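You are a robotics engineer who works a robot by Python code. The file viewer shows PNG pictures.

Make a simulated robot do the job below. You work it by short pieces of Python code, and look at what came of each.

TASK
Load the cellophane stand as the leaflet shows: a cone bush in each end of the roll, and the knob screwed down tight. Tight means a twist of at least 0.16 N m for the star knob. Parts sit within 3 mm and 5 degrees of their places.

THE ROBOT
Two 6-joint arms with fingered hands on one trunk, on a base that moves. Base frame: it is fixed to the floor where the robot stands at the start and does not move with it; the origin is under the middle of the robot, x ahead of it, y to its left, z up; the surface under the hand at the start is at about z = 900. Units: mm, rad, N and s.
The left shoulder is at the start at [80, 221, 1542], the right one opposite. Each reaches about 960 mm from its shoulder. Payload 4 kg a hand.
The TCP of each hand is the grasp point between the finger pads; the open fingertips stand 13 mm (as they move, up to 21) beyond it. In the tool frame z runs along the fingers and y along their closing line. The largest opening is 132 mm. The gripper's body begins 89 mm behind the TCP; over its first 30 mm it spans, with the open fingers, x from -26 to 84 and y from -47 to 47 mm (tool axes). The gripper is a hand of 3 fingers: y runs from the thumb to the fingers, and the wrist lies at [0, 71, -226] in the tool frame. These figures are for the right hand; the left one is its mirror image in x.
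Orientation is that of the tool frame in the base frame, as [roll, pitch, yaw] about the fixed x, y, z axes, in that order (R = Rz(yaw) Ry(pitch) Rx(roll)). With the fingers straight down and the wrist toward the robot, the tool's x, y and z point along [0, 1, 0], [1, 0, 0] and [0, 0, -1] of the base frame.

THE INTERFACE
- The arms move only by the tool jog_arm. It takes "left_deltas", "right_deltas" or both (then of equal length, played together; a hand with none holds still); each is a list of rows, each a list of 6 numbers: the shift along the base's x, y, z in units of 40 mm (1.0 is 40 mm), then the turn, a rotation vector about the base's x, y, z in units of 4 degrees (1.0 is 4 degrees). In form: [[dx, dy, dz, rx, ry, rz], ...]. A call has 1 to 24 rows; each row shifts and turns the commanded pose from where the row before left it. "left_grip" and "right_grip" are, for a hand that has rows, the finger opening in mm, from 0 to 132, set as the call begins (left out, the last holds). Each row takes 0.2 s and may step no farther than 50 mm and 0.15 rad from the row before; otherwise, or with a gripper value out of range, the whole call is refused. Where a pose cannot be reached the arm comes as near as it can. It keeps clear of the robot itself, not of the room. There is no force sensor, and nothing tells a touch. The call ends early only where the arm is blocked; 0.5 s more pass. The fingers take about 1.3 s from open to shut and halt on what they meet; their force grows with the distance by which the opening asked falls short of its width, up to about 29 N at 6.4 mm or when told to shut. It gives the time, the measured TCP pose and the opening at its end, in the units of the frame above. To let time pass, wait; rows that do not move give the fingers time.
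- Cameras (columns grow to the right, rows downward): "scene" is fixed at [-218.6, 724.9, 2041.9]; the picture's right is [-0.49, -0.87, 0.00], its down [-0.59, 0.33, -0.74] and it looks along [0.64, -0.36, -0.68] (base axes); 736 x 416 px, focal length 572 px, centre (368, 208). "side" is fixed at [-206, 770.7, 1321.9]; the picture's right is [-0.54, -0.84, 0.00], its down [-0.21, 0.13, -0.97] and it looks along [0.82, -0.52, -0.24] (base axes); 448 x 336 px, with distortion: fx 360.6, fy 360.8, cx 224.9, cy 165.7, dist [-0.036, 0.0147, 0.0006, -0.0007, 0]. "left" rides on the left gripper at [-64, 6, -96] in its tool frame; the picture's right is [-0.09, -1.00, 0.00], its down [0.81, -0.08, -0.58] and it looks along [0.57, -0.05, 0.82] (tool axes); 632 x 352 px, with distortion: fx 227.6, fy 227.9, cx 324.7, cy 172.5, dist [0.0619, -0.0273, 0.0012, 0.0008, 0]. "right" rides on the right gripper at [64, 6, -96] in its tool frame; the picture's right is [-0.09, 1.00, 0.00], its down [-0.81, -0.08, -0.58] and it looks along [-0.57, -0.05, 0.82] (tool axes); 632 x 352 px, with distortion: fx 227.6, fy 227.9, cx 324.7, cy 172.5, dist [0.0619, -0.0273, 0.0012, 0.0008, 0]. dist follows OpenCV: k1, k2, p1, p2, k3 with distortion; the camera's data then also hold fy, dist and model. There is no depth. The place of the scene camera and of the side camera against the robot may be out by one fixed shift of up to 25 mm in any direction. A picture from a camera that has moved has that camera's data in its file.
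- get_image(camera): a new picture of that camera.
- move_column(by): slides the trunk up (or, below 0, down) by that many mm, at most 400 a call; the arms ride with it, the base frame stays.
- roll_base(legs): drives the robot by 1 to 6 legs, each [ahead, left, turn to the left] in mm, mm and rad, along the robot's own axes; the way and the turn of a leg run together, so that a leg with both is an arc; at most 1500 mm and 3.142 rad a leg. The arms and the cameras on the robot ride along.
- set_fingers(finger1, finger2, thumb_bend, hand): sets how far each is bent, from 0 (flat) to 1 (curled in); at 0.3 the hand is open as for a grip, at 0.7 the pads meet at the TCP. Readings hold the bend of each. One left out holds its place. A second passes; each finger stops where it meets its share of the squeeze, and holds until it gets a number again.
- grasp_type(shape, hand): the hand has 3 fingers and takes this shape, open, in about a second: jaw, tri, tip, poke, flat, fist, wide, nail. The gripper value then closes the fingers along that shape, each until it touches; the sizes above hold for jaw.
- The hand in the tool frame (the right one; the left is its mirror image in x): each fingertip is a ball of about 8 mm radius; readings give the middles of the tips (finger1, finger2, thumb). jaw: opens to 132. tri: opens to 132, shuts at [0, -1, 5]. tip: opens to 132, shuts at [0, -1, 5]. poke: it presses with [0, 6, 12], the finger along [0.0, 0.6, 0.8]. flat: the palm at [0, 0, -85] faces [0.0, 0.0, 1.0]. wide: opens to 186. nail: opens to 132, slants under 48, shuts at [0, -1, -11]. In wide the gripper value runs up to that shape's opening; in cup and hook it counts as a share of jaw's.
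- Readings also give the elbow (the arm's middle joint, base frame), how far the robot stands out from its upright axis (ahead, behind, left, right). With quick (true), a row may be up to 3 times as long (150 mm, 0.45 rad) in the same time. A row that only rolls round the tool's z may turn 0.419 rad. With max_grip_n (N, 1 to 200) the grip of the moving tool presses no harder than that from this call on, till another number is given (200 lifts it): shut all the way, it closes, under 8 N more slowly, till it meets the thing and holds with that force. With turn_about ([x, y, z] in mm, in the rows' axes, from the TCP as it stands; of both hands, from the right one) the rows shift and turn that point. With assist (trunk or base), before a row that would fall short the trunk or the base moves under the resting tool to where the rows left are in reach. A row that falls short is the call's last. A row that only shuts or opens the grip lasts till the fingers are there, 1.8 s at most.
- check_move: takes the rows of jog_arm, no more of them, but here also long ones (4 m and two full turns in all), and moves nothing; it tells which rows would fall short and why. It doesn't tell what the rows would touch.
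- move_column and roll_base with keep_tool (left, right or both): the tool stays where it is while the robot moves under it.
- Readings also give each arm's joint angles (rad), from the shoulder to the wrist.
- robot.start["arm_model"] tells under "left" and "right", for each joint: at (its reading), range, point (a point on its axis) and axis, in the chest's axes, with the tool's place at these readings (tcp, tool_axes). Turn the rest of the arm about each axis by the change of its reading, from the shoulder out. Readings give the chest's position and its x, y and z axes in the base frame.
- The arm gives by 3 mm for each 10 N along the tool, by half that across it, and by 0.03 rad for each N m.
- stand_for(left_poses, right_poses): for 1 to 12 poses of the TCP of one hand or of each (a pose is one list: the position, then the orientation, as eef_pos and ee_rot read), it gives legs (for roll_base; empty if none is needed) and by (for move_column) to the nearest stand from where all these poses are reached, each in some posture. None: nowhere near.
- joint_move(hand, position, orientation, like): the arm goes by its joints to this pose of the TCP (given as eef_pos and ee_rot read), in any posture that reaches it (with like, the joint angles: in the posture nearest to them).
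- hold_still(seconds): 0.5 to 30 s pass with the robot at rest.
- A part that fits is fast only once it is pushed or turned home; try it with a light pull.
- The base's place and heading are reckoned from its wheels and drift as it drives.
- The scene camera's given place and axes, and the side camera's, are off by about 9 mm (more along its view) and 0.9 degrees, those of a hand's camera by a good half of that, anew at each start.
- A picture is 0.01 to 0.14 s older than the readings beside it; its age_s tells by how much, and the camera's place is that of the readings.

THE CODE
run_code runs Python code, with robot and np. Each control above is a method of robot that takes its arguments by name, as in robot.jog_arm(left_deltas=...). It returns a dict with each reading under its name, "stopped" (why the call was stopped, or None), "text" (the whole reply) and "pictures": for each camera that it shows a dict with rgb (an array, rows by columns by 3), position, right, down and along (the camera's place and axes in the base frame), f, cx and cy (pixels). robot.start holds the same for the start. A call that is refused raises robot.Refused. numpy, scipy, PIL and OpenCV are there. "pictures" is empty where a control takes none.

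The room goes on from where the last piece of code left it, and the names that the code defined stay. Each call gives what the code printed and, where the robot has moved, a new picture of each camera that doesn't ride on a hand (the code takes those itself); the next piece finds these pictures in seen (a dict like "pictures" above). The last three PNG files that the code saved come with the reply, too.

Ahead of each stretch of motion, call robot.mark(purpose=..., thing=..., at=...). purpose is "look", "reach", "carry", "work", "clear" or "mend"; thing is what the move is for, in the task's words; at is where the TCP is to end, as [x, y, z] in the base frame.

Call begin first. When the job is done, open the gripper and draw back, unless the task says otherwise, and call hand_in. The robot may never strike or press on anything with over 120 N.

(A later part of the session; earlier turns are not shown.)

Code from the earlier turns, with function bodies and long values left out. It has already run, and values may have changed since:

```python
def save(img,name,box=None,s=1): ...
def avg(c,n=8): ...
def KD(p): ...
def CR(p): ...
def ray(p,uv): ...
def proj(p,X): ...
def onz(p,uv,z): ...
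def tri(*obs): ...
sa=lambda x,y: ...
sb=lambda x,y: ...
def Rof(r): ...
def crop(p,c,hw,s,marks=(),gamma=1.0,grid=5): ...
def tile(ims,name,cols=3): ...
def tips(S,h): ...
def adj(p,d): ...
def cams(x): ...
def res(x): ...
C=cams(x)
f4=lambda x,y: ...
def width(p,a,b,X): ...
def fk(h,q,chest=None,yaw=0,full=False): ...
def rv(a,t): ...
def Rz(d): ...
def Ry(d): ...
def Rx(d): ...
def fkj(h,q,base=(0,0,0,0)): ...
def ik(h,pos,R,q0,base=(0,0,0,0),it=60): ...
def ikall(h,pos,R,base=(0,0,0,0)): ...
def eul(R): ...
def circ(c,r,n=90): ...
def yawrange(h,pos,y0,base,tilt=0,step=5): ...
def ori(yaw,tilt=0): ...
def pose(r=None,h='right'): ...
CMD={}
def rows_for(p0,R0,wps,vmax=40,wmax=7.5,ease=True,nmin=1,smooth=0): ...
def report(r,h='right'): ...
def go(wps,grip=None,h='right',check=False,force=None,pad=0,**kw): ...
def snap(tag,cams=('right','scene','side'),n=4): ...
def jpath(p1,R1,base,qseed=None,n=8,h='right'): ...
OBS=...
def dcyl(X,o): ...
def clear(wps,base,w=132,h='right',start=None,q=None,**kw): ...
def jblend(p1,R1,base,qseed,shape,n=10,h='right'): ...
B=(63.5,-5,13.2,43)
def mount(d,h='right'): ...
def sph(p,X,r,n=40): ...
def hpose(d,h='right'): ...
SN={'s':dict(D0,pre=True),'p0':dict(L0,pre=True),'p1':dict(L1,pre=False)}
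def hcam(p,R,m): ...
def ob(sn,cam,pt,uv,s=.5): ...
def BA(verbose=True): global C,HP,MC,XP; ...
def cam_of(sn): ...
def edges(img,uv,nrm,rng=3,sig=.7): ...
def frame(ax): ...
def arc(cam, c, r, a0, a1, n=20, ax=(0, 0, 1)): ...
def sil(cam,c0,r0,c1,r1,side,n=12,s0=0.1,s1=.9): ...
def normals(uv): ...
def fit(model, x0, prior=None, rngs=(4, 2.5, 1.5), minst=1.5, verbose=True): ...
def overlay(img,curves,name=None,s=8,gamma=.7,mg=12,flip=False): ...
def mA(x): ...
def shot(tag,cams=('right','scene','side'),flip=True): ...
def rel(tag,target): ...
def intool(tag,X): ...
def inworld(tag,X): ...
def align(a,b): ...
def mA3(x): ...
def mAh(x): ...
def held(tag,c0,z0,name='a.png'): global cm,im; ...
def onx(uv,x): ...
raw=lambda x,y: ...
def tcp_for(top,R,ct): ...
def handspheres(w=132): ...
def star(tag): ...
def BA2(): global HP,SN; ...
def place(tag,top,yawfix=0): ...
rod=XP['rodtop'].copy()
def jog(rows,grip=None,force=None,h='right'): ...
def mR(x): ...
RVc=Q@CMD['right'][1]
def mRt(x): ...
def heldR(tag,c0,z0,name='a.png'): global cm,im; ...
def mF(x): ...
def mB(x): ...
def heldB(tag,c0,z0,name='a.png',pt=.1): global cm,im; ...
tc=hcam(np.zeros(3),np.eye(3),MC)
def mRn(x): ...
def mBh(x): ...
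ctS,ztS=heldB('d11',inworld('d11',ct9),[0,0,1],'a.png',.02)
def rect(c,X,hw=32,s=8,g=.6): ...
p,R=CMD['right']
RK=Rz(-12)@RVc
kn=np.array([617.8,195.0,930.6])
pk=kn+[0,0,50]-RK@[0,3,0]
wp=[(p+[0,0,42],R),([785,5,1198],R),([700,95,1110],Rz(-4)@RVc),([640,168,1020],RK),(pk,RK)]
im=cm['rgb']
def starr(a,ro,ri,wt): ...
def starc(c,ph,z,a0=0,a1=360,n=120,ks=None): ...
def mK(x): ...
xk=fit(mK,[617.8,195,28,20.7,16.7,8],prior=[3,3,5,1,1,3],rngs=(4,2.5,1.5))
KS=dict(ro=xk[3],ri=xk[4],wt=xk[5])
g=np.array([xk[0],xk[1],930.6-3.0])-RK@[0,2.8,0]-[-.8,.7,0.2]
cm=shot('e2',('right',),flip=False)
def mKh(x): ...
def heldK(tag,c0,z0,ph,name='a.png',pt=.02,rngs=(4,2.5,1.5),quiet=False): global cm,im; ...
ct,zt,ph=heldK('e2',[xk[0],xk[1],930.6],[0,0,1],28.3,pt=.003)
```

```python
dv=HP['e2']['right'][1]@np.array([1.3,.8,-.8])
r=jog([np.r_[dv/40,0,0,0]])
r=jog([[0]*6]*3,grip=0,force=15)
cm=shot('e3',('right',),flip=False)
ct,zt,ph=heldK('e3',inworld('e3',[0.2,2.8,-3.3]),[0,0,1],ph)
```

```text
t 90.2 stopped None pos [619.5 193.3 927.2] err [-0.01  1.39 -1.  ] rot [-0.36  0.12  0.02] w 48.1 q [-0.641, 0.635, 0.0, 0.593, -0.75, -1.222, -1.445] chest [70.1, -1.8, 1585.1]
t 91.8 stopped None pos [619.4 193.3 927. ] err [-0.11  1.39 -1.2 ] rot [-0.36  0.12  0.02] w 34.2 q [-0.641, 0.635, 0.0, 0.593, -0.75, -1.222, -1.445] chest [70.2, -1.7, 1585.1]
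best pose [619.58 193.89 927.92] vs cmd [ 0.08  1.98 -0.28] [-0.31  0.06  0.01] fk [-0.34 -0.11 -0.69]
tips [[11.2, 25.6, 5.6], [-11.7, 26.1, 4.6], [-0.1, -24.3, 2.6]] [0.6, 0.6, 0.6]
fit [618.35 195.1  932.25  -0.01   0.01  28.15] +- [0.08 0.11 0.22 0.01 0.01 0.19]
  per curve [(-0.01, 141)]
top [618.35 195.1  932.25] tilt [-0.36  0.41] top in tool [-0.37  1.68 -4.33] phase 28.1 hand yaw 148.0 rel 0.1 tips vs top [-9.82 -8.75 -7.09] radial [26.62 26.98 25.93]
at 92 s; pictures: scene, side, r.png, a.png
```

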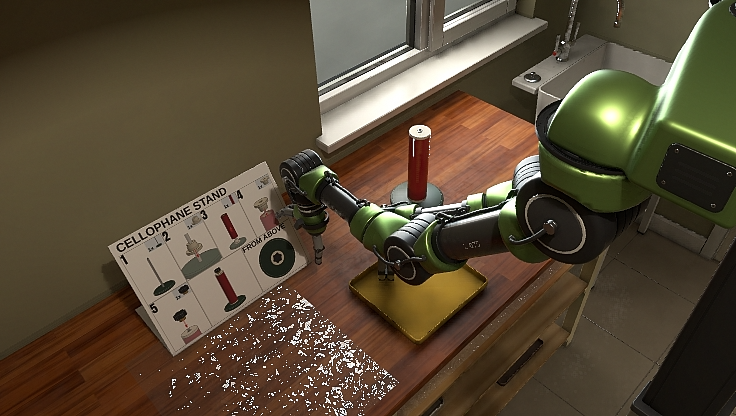

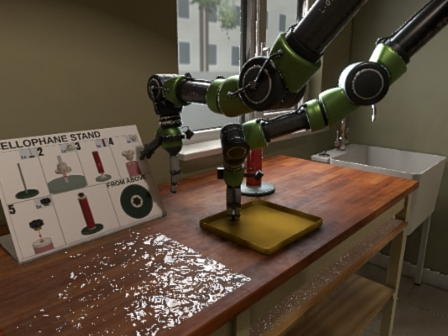

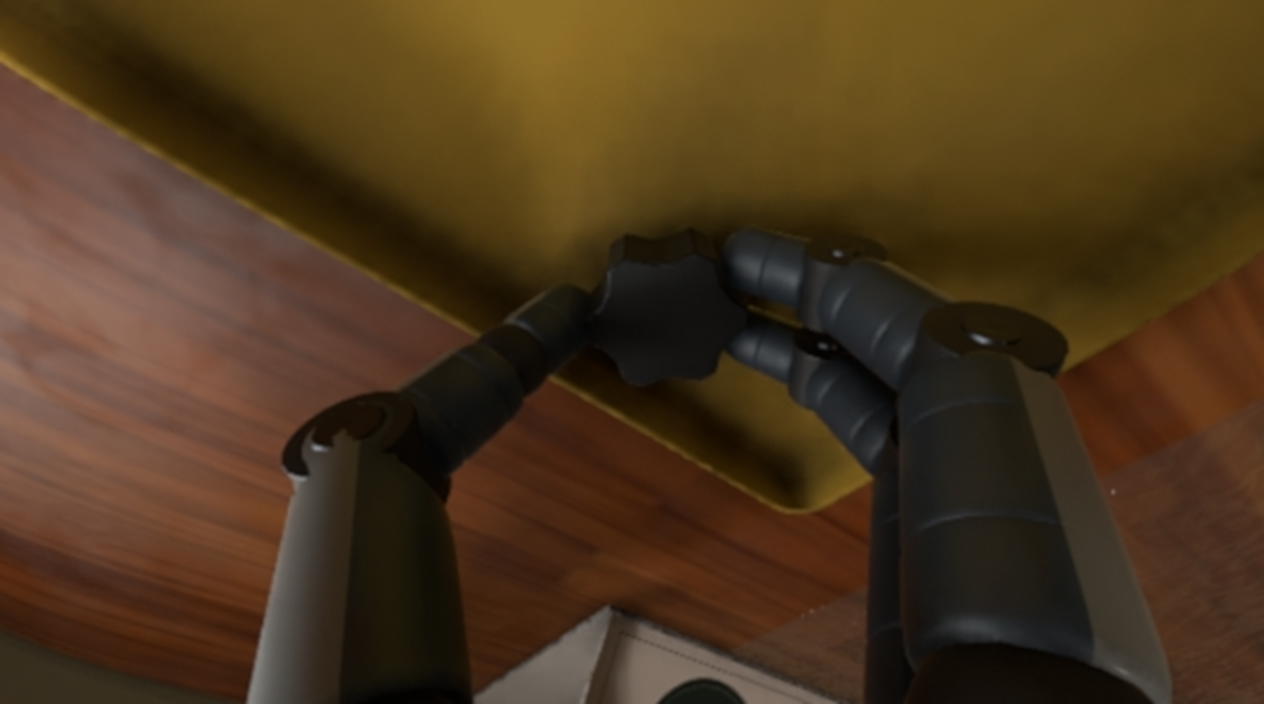

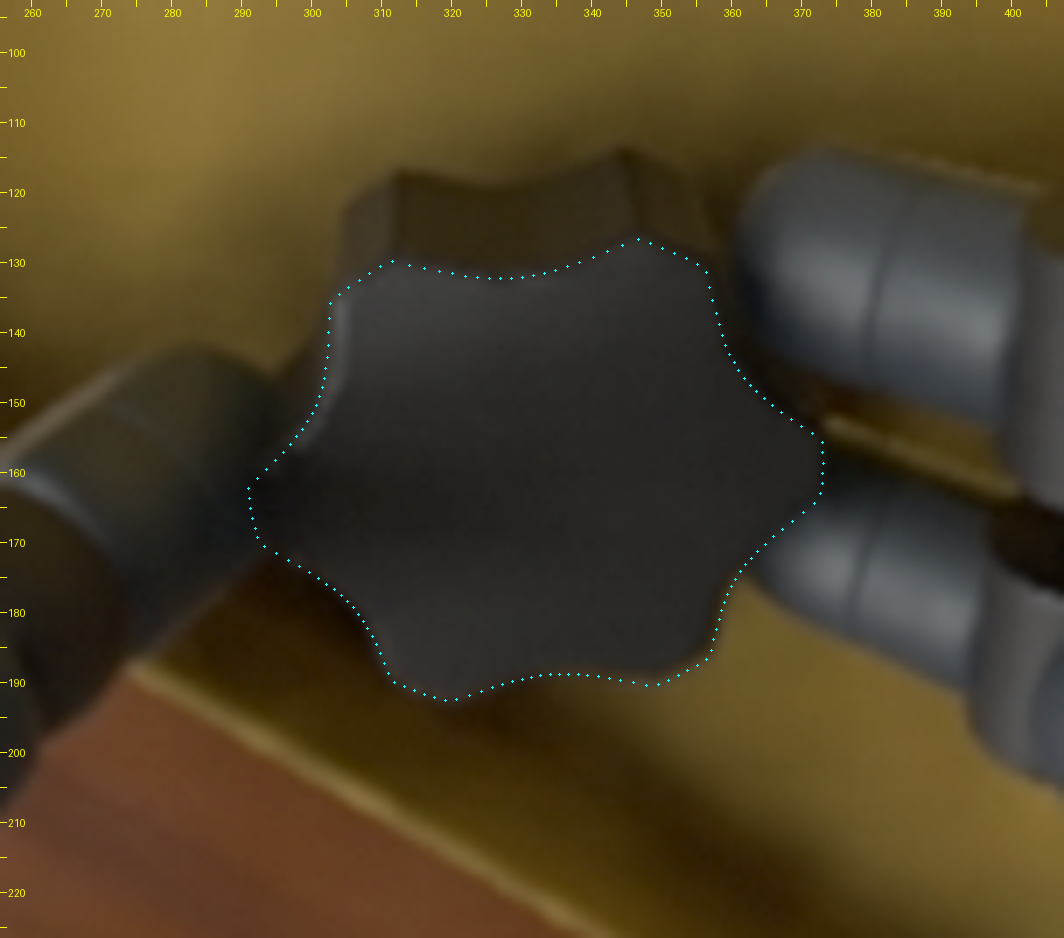

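```python
KS['ro']*=1.007; KS['ri']*=1.007
ct,zt,ph=heldK('e3',inworld('e3',[-.8,1.67,-3.65]),[0,0,1],ph,name=None)
print('stud vs flange',onz(tc,(331,168.8),ctS[2]-8.7)-ctS)
RS=Rz(21)@RVc; EXTRA=[[0,2,4,21],[0,2,15,11]]; OBS.pop('knob',None)
p,R=CMD['right']; p2=np.array([826.6,-36.7,1160.6+14+26])-RS@ct-[0,1.5,.5]
wp=[(p+[0,0,45],R),([655,150,1060],Rz(8)@R),([720,70,1160],Rz(22)@R),([780,10,1200],RS),(p2,RS)]
clear(wp,B,36,smooth=1); go(wp,check=True,smooth=1,vmax=30)
robot.mark(purpose='carry',thing='star knob',at=(p2-[0,0,16]).tolist())
r=go(wp,smooth=1,vmax=30,pad=1)
cm=shot('e4',flip=False)
ct,zt,ph=heldK('e4',inworld('e4',ct),HP['e4']['right'][1]@zt,ph+33)
def mFl(x): return [(im,arc(cm,[x[0],x[1],x[2]],29.2,-70,70,60))]
xf=fit(mFl,[826.6,-36.7,1151.8],prior=[3,3,.1],rngs=(4,2,1.5)); print('knob bottom',inworld('e4',ct-26*zt),'flange',xf)
overlay(im,[c for i,c in mFl(xf)],'b.png',8,mg=30)
```

```text
fit [618.55 195.41 931.69  -0.     0.01  28.14] +- [0.08 0.11 0.22 0.01 0.01 0.19]
  per curve [(-0.01, 142)]
top [618.55 195.41 931.69] tilt [-0.23  0.4 ] top in tool [-0.75  1.67 -3.77] phase 28.1 hand yaw 148.0 rel 0.1 tips vs top [-9.33 -8.23 -6.48] radial [26.76 26.82 25.95]
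stud vs flange [-0.39 -0.51 -8.7 ]
clearance {'rod': 9, 'stand': 183, 'table': 1, 'cone': 222, 'roll': 18} unreached [] of 26 q end [-0.05  0.65  0.    1.36 -0.17 -1.34 -2.9 ]
17 rows every row is in reach
right fingertips at the last pose, as now bent (base frame): [[803.0, -51.0, 1191.0], [802.0, -27.0, 1191.0], [852.0, -38.0, 1193.0]]
t 96.4 stopped None pos [ 830.1  -41.1 1194.9] err [ 1.81 -2.2  -1.42] rot [-0.08 -0.26 -0.21] w 33.9 q [-0.045, 0.648, 0.0, 1.372, -0.171, -1.332, -2.897] chest [70.4, -4.4, 1585.7]
best pose [ 830.22  -40.04 1195.56] vs cmd [ 1.93 -1.14 -0.76] [-0.05 -0.26 -0.2 ] fk [-0.07 -1.63 -0.16]
tips [[11.2, 25.6, 5.6], [-11.7, 26.1, 4.6], [-0.1, -24.3, 2.6]] [0.6, 0.6, 0.6]
fit [ 828.24  -37.93 1197.52   -0.03    0.     59.95] +- [0.04 0.14 0.23 0.01 0.01 0.22]
  per curve [(0.02, 139)]
top [ 828.24  -37.93 1197.52] tilt [-1.73  0.23] top in tool [-2.14  1.93 -1.96] phase 59.9 hand yaw 180.8 rel -0.9 tips vs top [-7.09 -5.88 -5.22] radial [27.29 26.15 26.19]
fit [ 827.28  -37.79 1151.78] +- [0.08 0.08 0.1 ]
  per curve [(0.04, 45)]
knob bottom [ 829.03  -38.04 1171.53] flange [ 827.28  -37.79 1151.78]
at 96 s; pictures: scene, side, r.png, a.png, b.png
```

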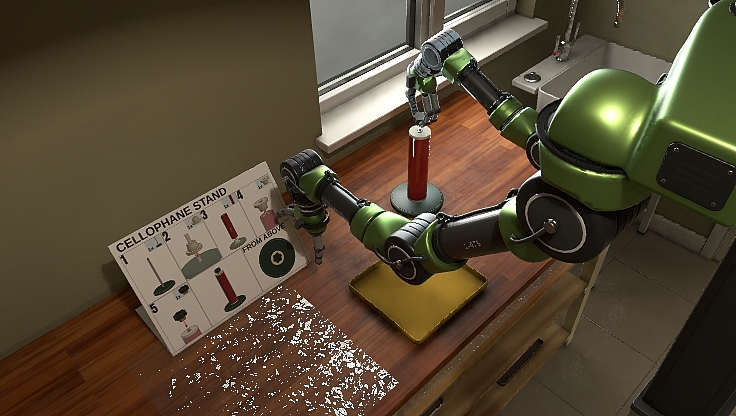

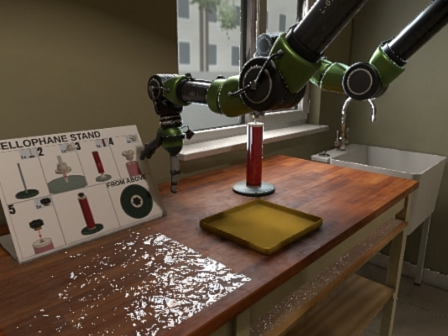

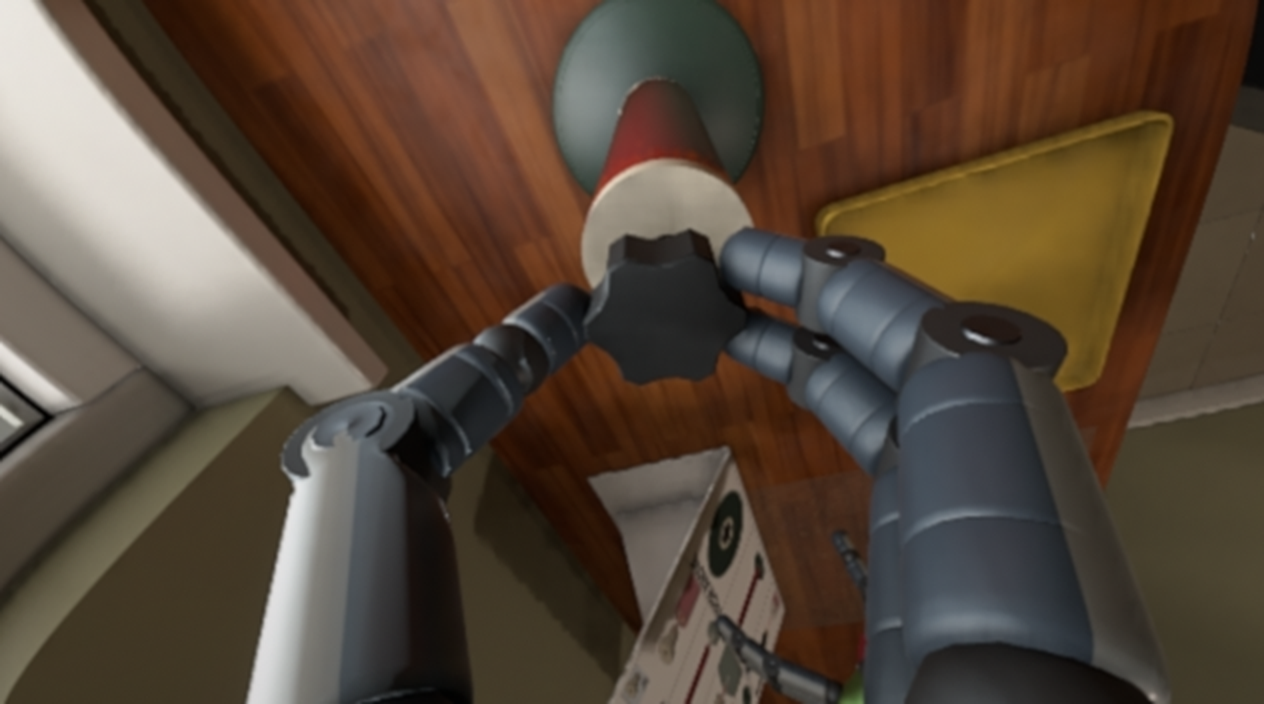

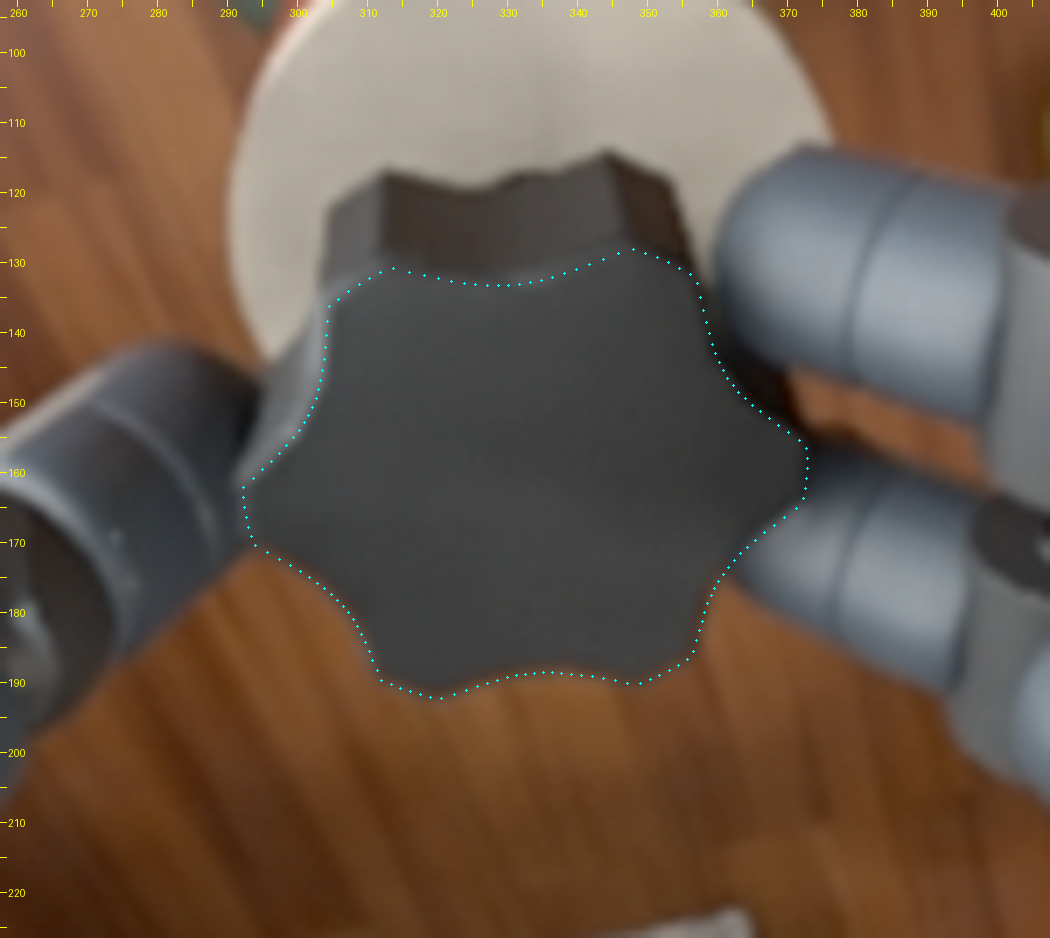

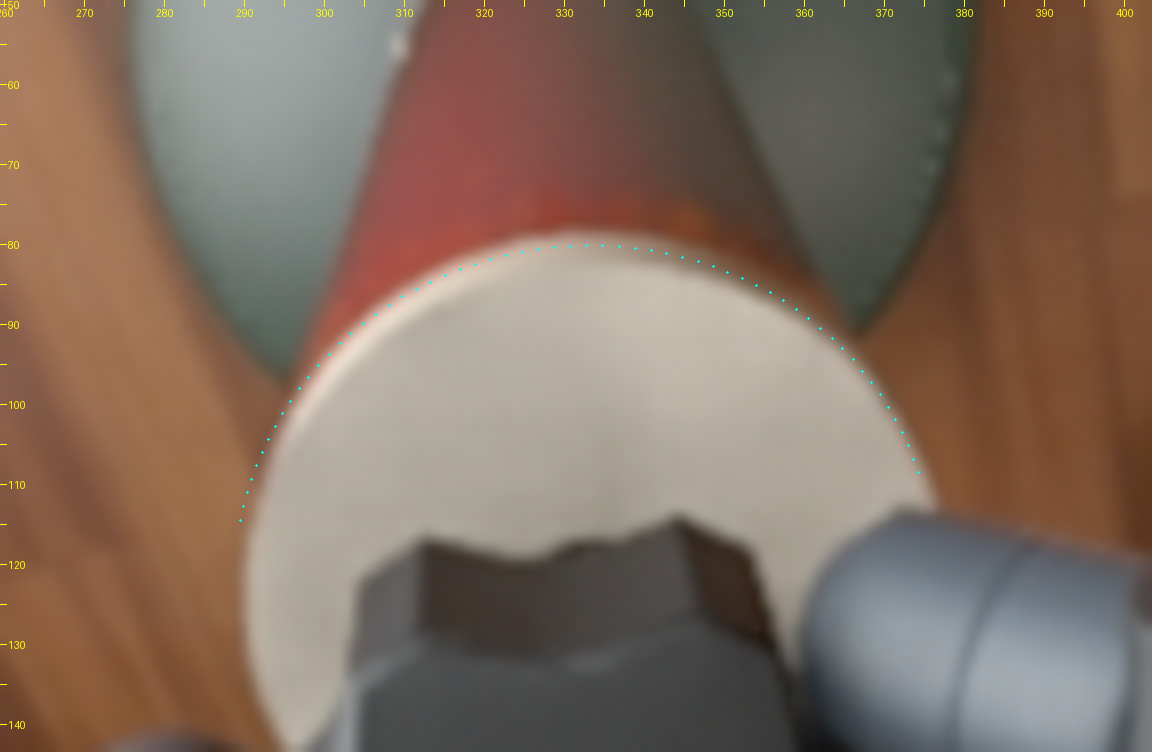

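```python
HH=15.0
def mKs(cm,c,z,ph,ks=None,hh=None):
    v=cm['position']-np.array(c); a0=np.degrees(np.arctan2(v[1],v[0])); z=np.array(z,float); z/=np.linalg.norm(z); im=cm['rgb']
    return [(im,proj(cm,starc(c,ph,z,a0+a,a0+b,n,ks))) for a,b,n in ([(85,275,80)] if cm.get('free') else [(105,225,50)])]+[(im,proj(cm,starc(np.array(c)-z*(hh or HH),ph,z,a0-42,a0+42,40,ks)))]
c1,c2=dict(cam_of('e1'),free=1),dict(cam_of('e2'),free=1)
def m2(x):
    ks=[x[6],x[7],x[8]]
    return mKs(c1,x[0:3],[0,0,1],x[10],ks,x[9])+mKs(c2,x[3:6],[0,0,1],x[10],ks,x[9])
x2=fit(m2,[617.7,194.8,930.3,618.0,195.5,930.9,20.6,17,7,15,28.3],prior=[3,3,.6,3,3,.6,1,1,2,2,3],rngs=(3,2,1.2),minst=.8)
KS=dict(ro=x2[6],ri=x2[7],wt=x2[8]); HH=x2[9]
tile([overlay(c1['rgb'],[c for i,c in m2(x2)[:2]],None,7,mg=15),overlay(c2['rgb'],[c for i,c in m2(x2)[2:]],None,6,mg=15)],'c.png',2)
def mKh(x): return mKs(cm,x[:3],[x[3],x[4],1],x[5])
ct,zt,_=heldK('e3',inworld('e3',[-.75,1.67,-3.77]),[0,0,1],28.2,name=None,pt=.01,rngs=(2,1.2))
ct4,zt4,ph=heldK('e4',inworld('e4',ct),HP['e4']['right'][1]@zt,61,pt=.01,rngs=(2,1.2))
def mFl(x): return [(im,arc(cm,x[:3]-[0,0,8],29.2,-55,55,50)),(im,arc(cm,x[:3],29.2,68,115,25)),(im,arc(cm,x[:3],29.2,-75,-64,6))]
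xf=fit(mFl,[827,-37.5,1151.8],prior=[3,3,1],rngs=(3,2,1.2)); print('knob bottom',inworld('e4',ct4-26*zt4),inworld('e4',ct-26*zt),'flange',xf)
overlay(im,[c for i,c in mFl(xf)],'b.png',8,mg=30)
```

```text
fit [617.5  194.41 930.42 617.85 195.54 930.71  20.76  17.2    7.61  14.55  28.08] +- [0.13 0.19 0.53 0.13 0.21 0.36 0.09 0.08 0.25 0.33 0.15]
  per curve [(-0.01, 80), (0.05, 40), (0.04, 77), (0.0, 40)]
fit [618.12 195.38 931.31  -0.04   0.02  27.71] +- [0.14 0.12 0.21 0.02 0.01 0.43]
  per curve [(-0.04, 50), (0.04, 39)]
top [618.12 195.38 931.31] tilt [-2.39  0.96] top in tool [-0.49  2.02 -3.39] phase 27.7 hand yaw 148.0 rel -0.3 tips vs top [-7.93 -7.08 -7.07] radial [26.66 26.82 26.05]
fit [ 828.19  -39.05 1198.14   -0.04   -0.01   60.21] +- [0.11 0.1  0.17 0.01 0.01 0.33]
  per curve [(0.01, 50), (0.01, 36)]
top [ 828.19  -39.05 1198.14] tilt [-2.24 -0.59] top in tool [-1.03  2.   -2.59] phase 60.2 hand yaw 180.8 rel -0.6 tips vs top [-7.33 -6.43 -6.06] radial [26.83 26.55 26.13]
fit [ 826.65  -36.72 1152.09] +- [0.07 0.11 0.4 ]
  per curve [(-0.01, 37), (0.06, 23), (-0.3, 6)]
knob bottom [ 829.2   -38.78 1172.17] [ 829.38  -39.26 1172.98] flange [ 826.65  -36.72 1152.09]
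at 96 s; pictures: c.png, a.png, b.png
```

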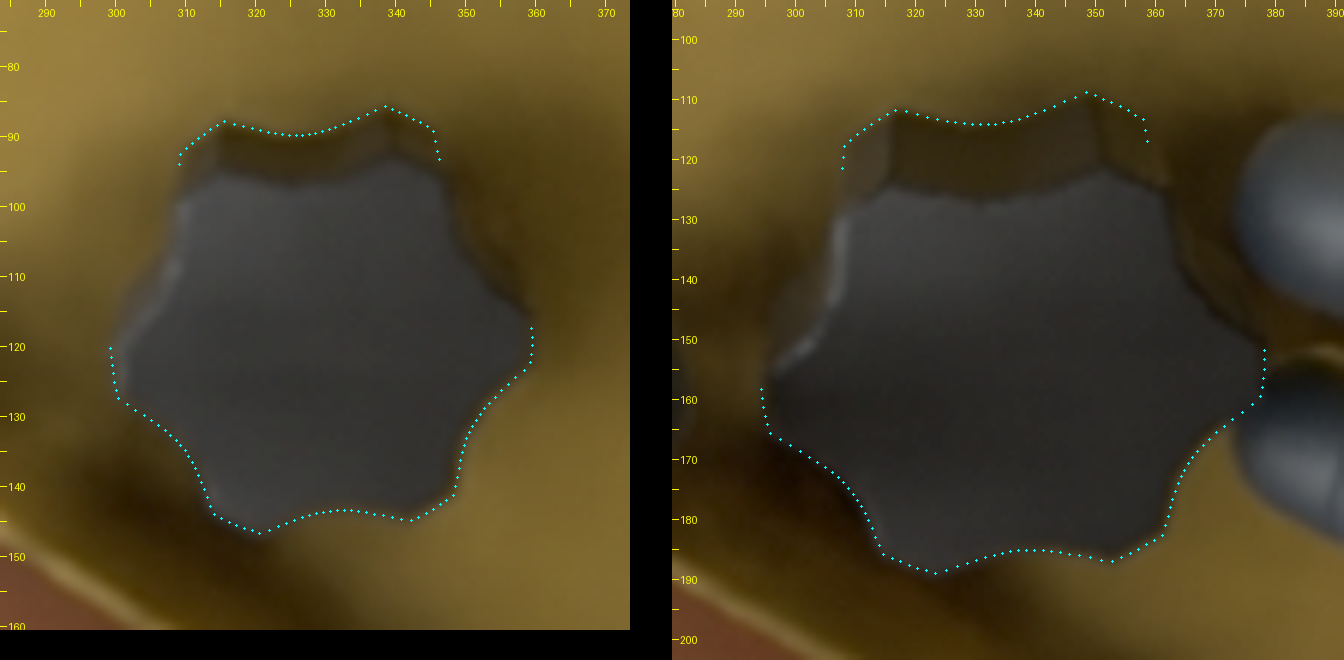

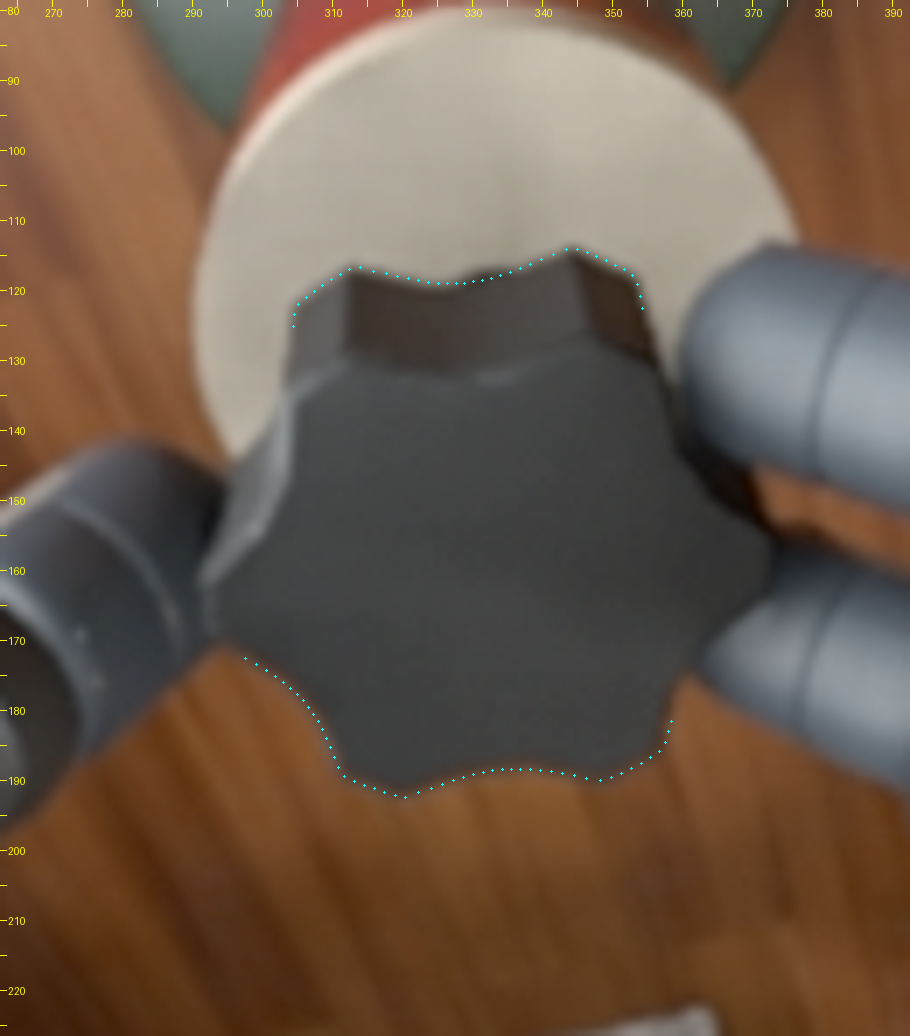

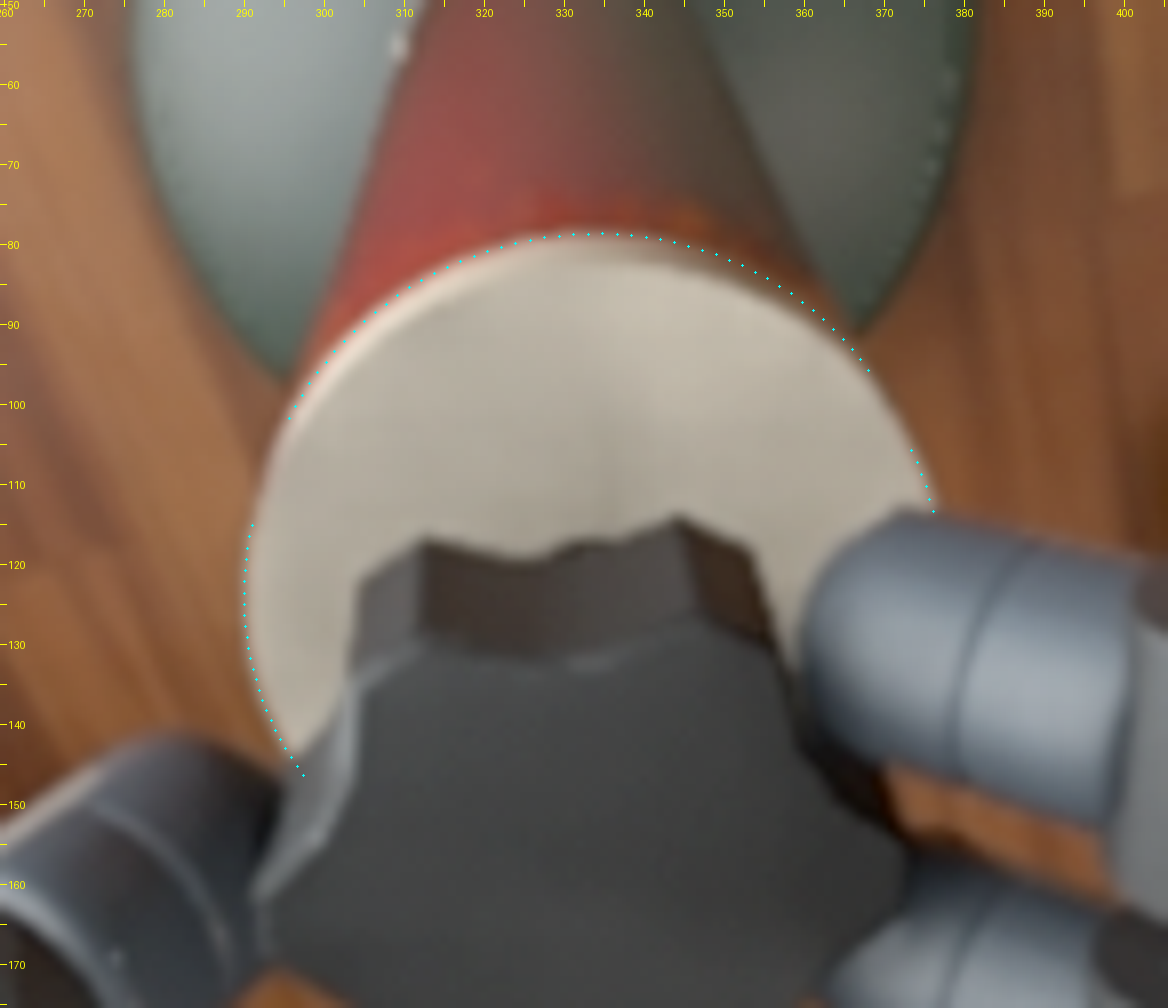

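```python
ct=np.array([-.8,1.8,-3.0]); kb=np.array([-.8,1.5,23.0])
print(inworld('e4',kb))
r=jog([[-.4/40,.6/40,-4/40,0,0,0],[-.3/40,.5/40,-3/40,0,0,0],[0]*6])
cm=shot('e5',flip=False); im=cm['rgb']
xf=fit(mFl,[826.7,-36.7,1151.9],prior=[3,3,.6],rngs=(3,2,1.2)); print('knob bottom',inworld('e5',kb),'flange',xf,'need',xf[:2]+[.5,0]-inworld('e5',kb)[:2])
overlay(im,[c for i,c in mFl(xf)],'b.png',8,mg=30)
ims=[]
for c in ['scene','side']:
    cc=dict(C[c],rgb=SN['e5'][c]['rgb'])
    ims.append(crop(cc,proj(cc,[*rod[:2],1170])[0],(20,20),16,[proj(cc,[rod])],.7))
tile(ims,'c.png',2)
```

```text
[ 828.83  -39.16 1172.56]
t 97.2 stopped None pos [ 827.3  -38.7 1188. ] err [-0.29 -0.9  -1.32] rot [-0.2  -0.26 -0.21] w 33.9 q [-0.049, 0.639, 0.0, 1.367, -0.175, -1.318, -2.892] chest [70.4, -4.3, 1585.7]
best pose [ 827.4   -37.81 1188.46] vs cmd [-0.18 -0.01 -0.86] [-0.14 -0.22 -0.24] fk [-0.67 -0.99  0.06]
tips [[11.2, 25.6, 5.6], [-11.7, 26.1, 4.6], [-0.1, -24.3, 2.6]] [0.6, 0.6, 0.6]
fit [ 825.33  -36.44 1151.19] +- [0.08 0.11 0.4 ]
  per curve [(-0.01, 38), (0.06, 25), (-0.31, 5)]
knob bottom [ 826.    -36.96 1165.46] flange [ 825.33  -36.44 1151.19] need [-0.17  0.52]
at 97 s; pictures: scene, side, r.png, b.png, c.png
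```

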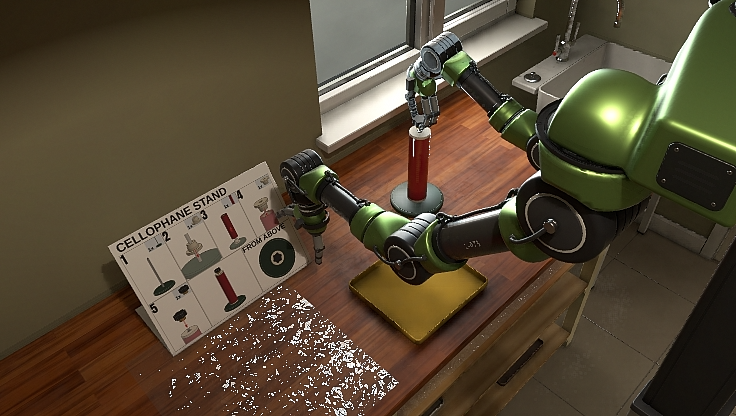

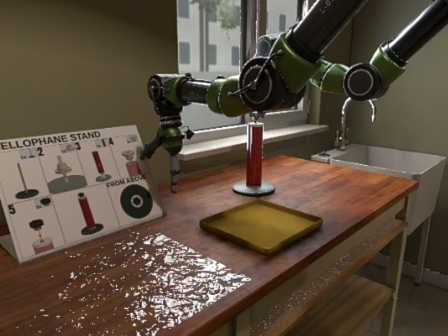

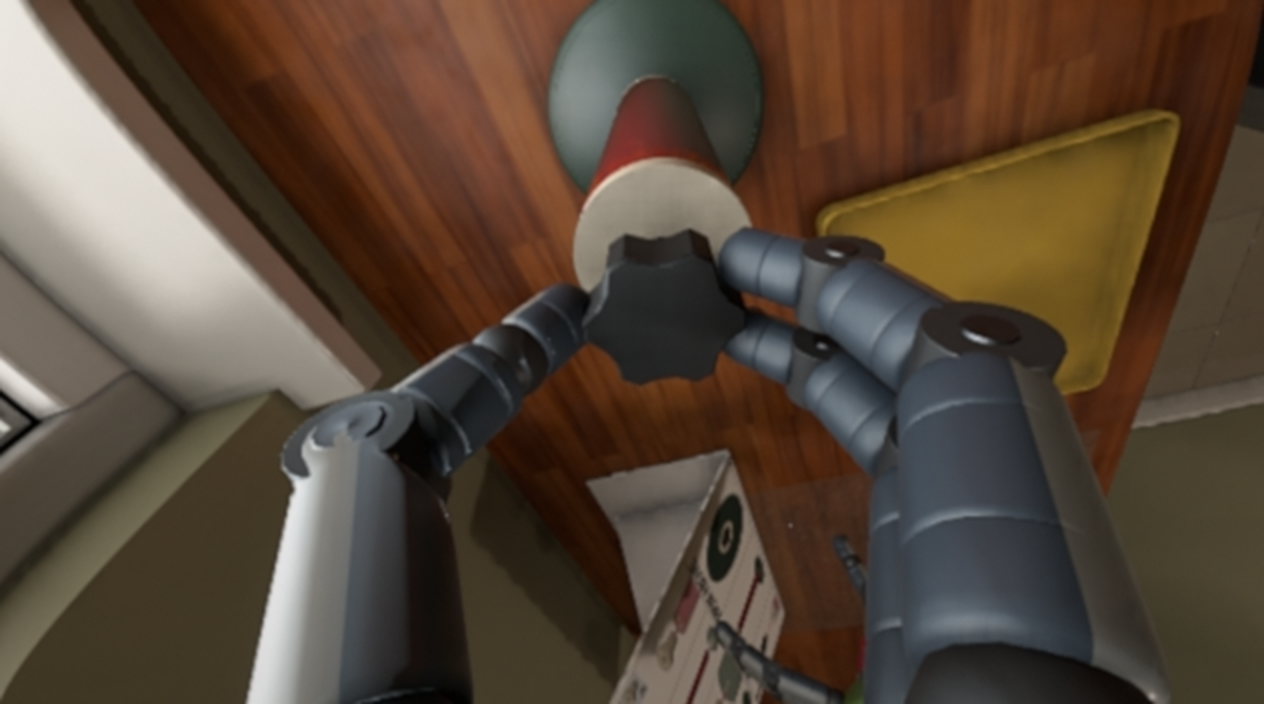

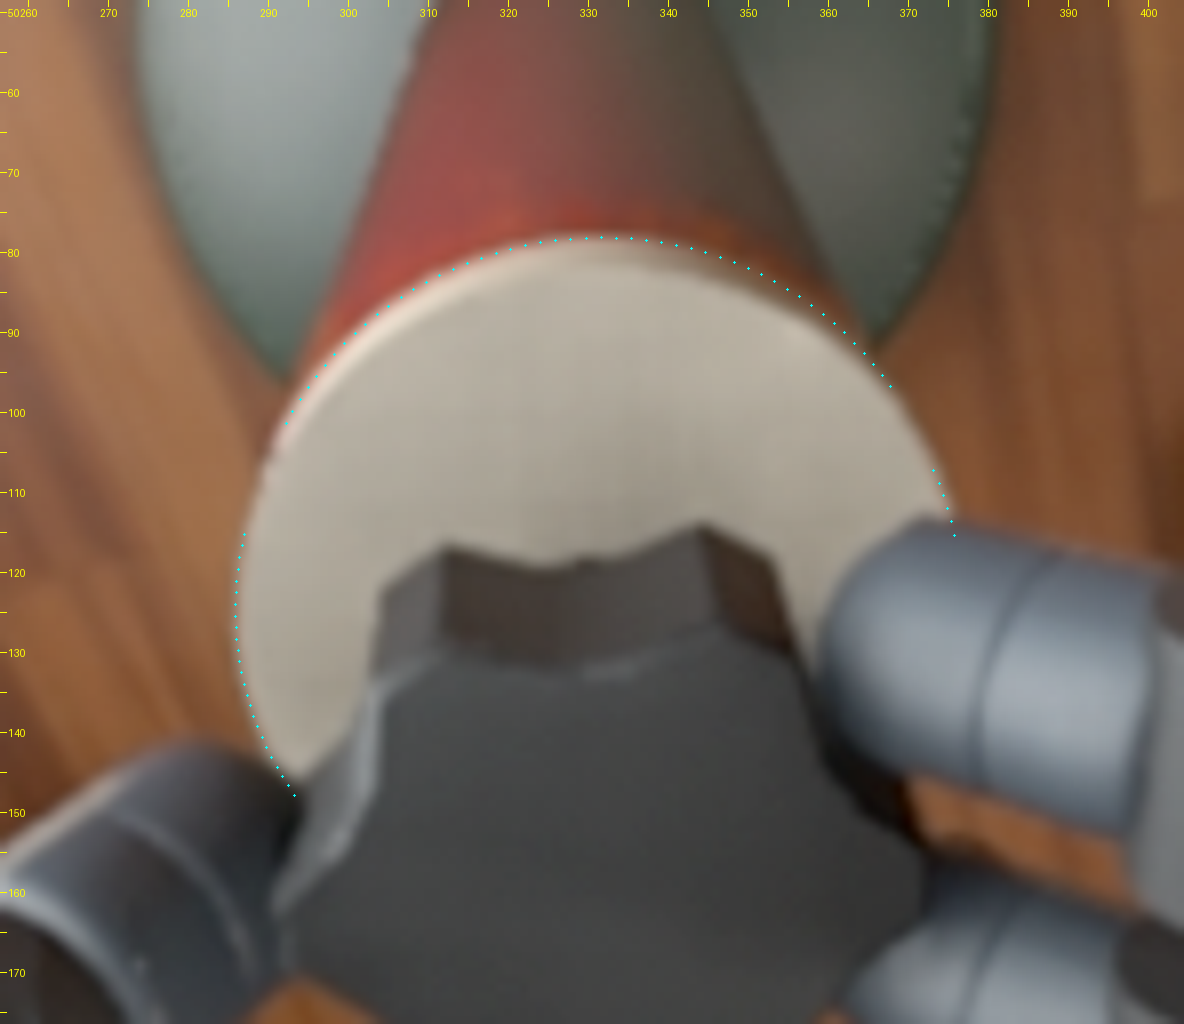

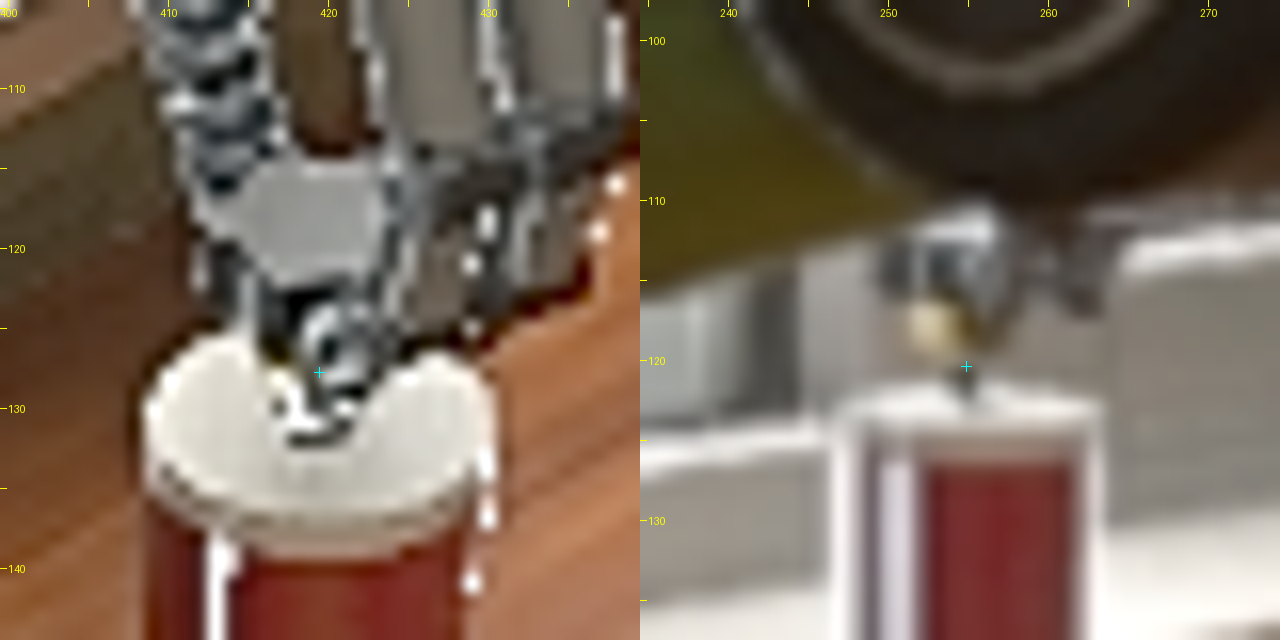

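```python
r=jog([[-.1/40,.3/40,-3/40,0,0,0],[0,0,-2.5/40,0,0,0],[0,0,-1.5/40,0,0,0],[0,0,-1/40,0,0,0]])
KL=[]
def kstate(tag,phg,show=True,cams=('right',),ctg=None):
    global cm,im,xf
    cm=shot(tag,cams,flip=False); im=cm['rgb']; p,R=HP[tag]['right']
    c,z,ph_=heldK(tag,inworld(tag,ct if ctg is None else ctg),[0,0,1],phg,name=None,pt=.0005,rngs=(4,2.5,1.2),quiet=True)
    top=inworld(tag,c)
    xf=fit(mFl,[top[0]-.4,top[1],1151.7],prior=[3,3,1.5],rngs=(3,2,1.2),verbose=False)
    print('   flange',xf,'in tool',intool(tag,xf),'gap',round(top[2]-26-xf[2],2),'offset',top[:2]-xf[:2])
    KL.append((tag,CMD['right'][0][2],p[2],top[2],xf[2],ph_))
    if show: overlay(im,[c for i,c in mFl(xf)]+[c for i,c in mKs(cm,top,[0,0,1],ph_)],'a.png',7,mg=25)
    return c,ph_
c_,ph=kstate('e6',61)
```

```text
t 98.3 stopped None pos [ 828.2  -38.3 1180.7] err [ 0.71 -0.8  -0.62] rot [-0.08 -0.15 -0.21] w 33.4 q [-0.051, 0.632, 0.0, 1.36, -0.176, -1.306, -2.889] chest [70.8, -4.5, 1585.7]
best pose [ 827.74  -37.14 1181.62] vs cmd [0.26 0.36 0.3 ] [-0.11 -0.12 -0.19] fk [-1.69 -0.29  1.59]
tips [[11.9, 24.1, 5.0], [-11.9, 23.6, 5.2], [0.6, -25.4, 3.4]] [0.61, 0.6, 0.6]
top [ 826.81  -36.18 1184.23] tilt [0. 0.] top in tool [-0.98  0.92 -2.6 ] phase 60.3 hand yaw 180.8 rel -0.5 tips vs top [-7.72 -7.84 -5.93] radial [26.49 25.16 26.38]
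   flange [ 826.82  -35.67 1149.45] in tool [-1.37  1.   32.17] gap 8.78 offset [-0.01 -0.51]
at 98 s; pictures: scene, side, r.png, a.png
```

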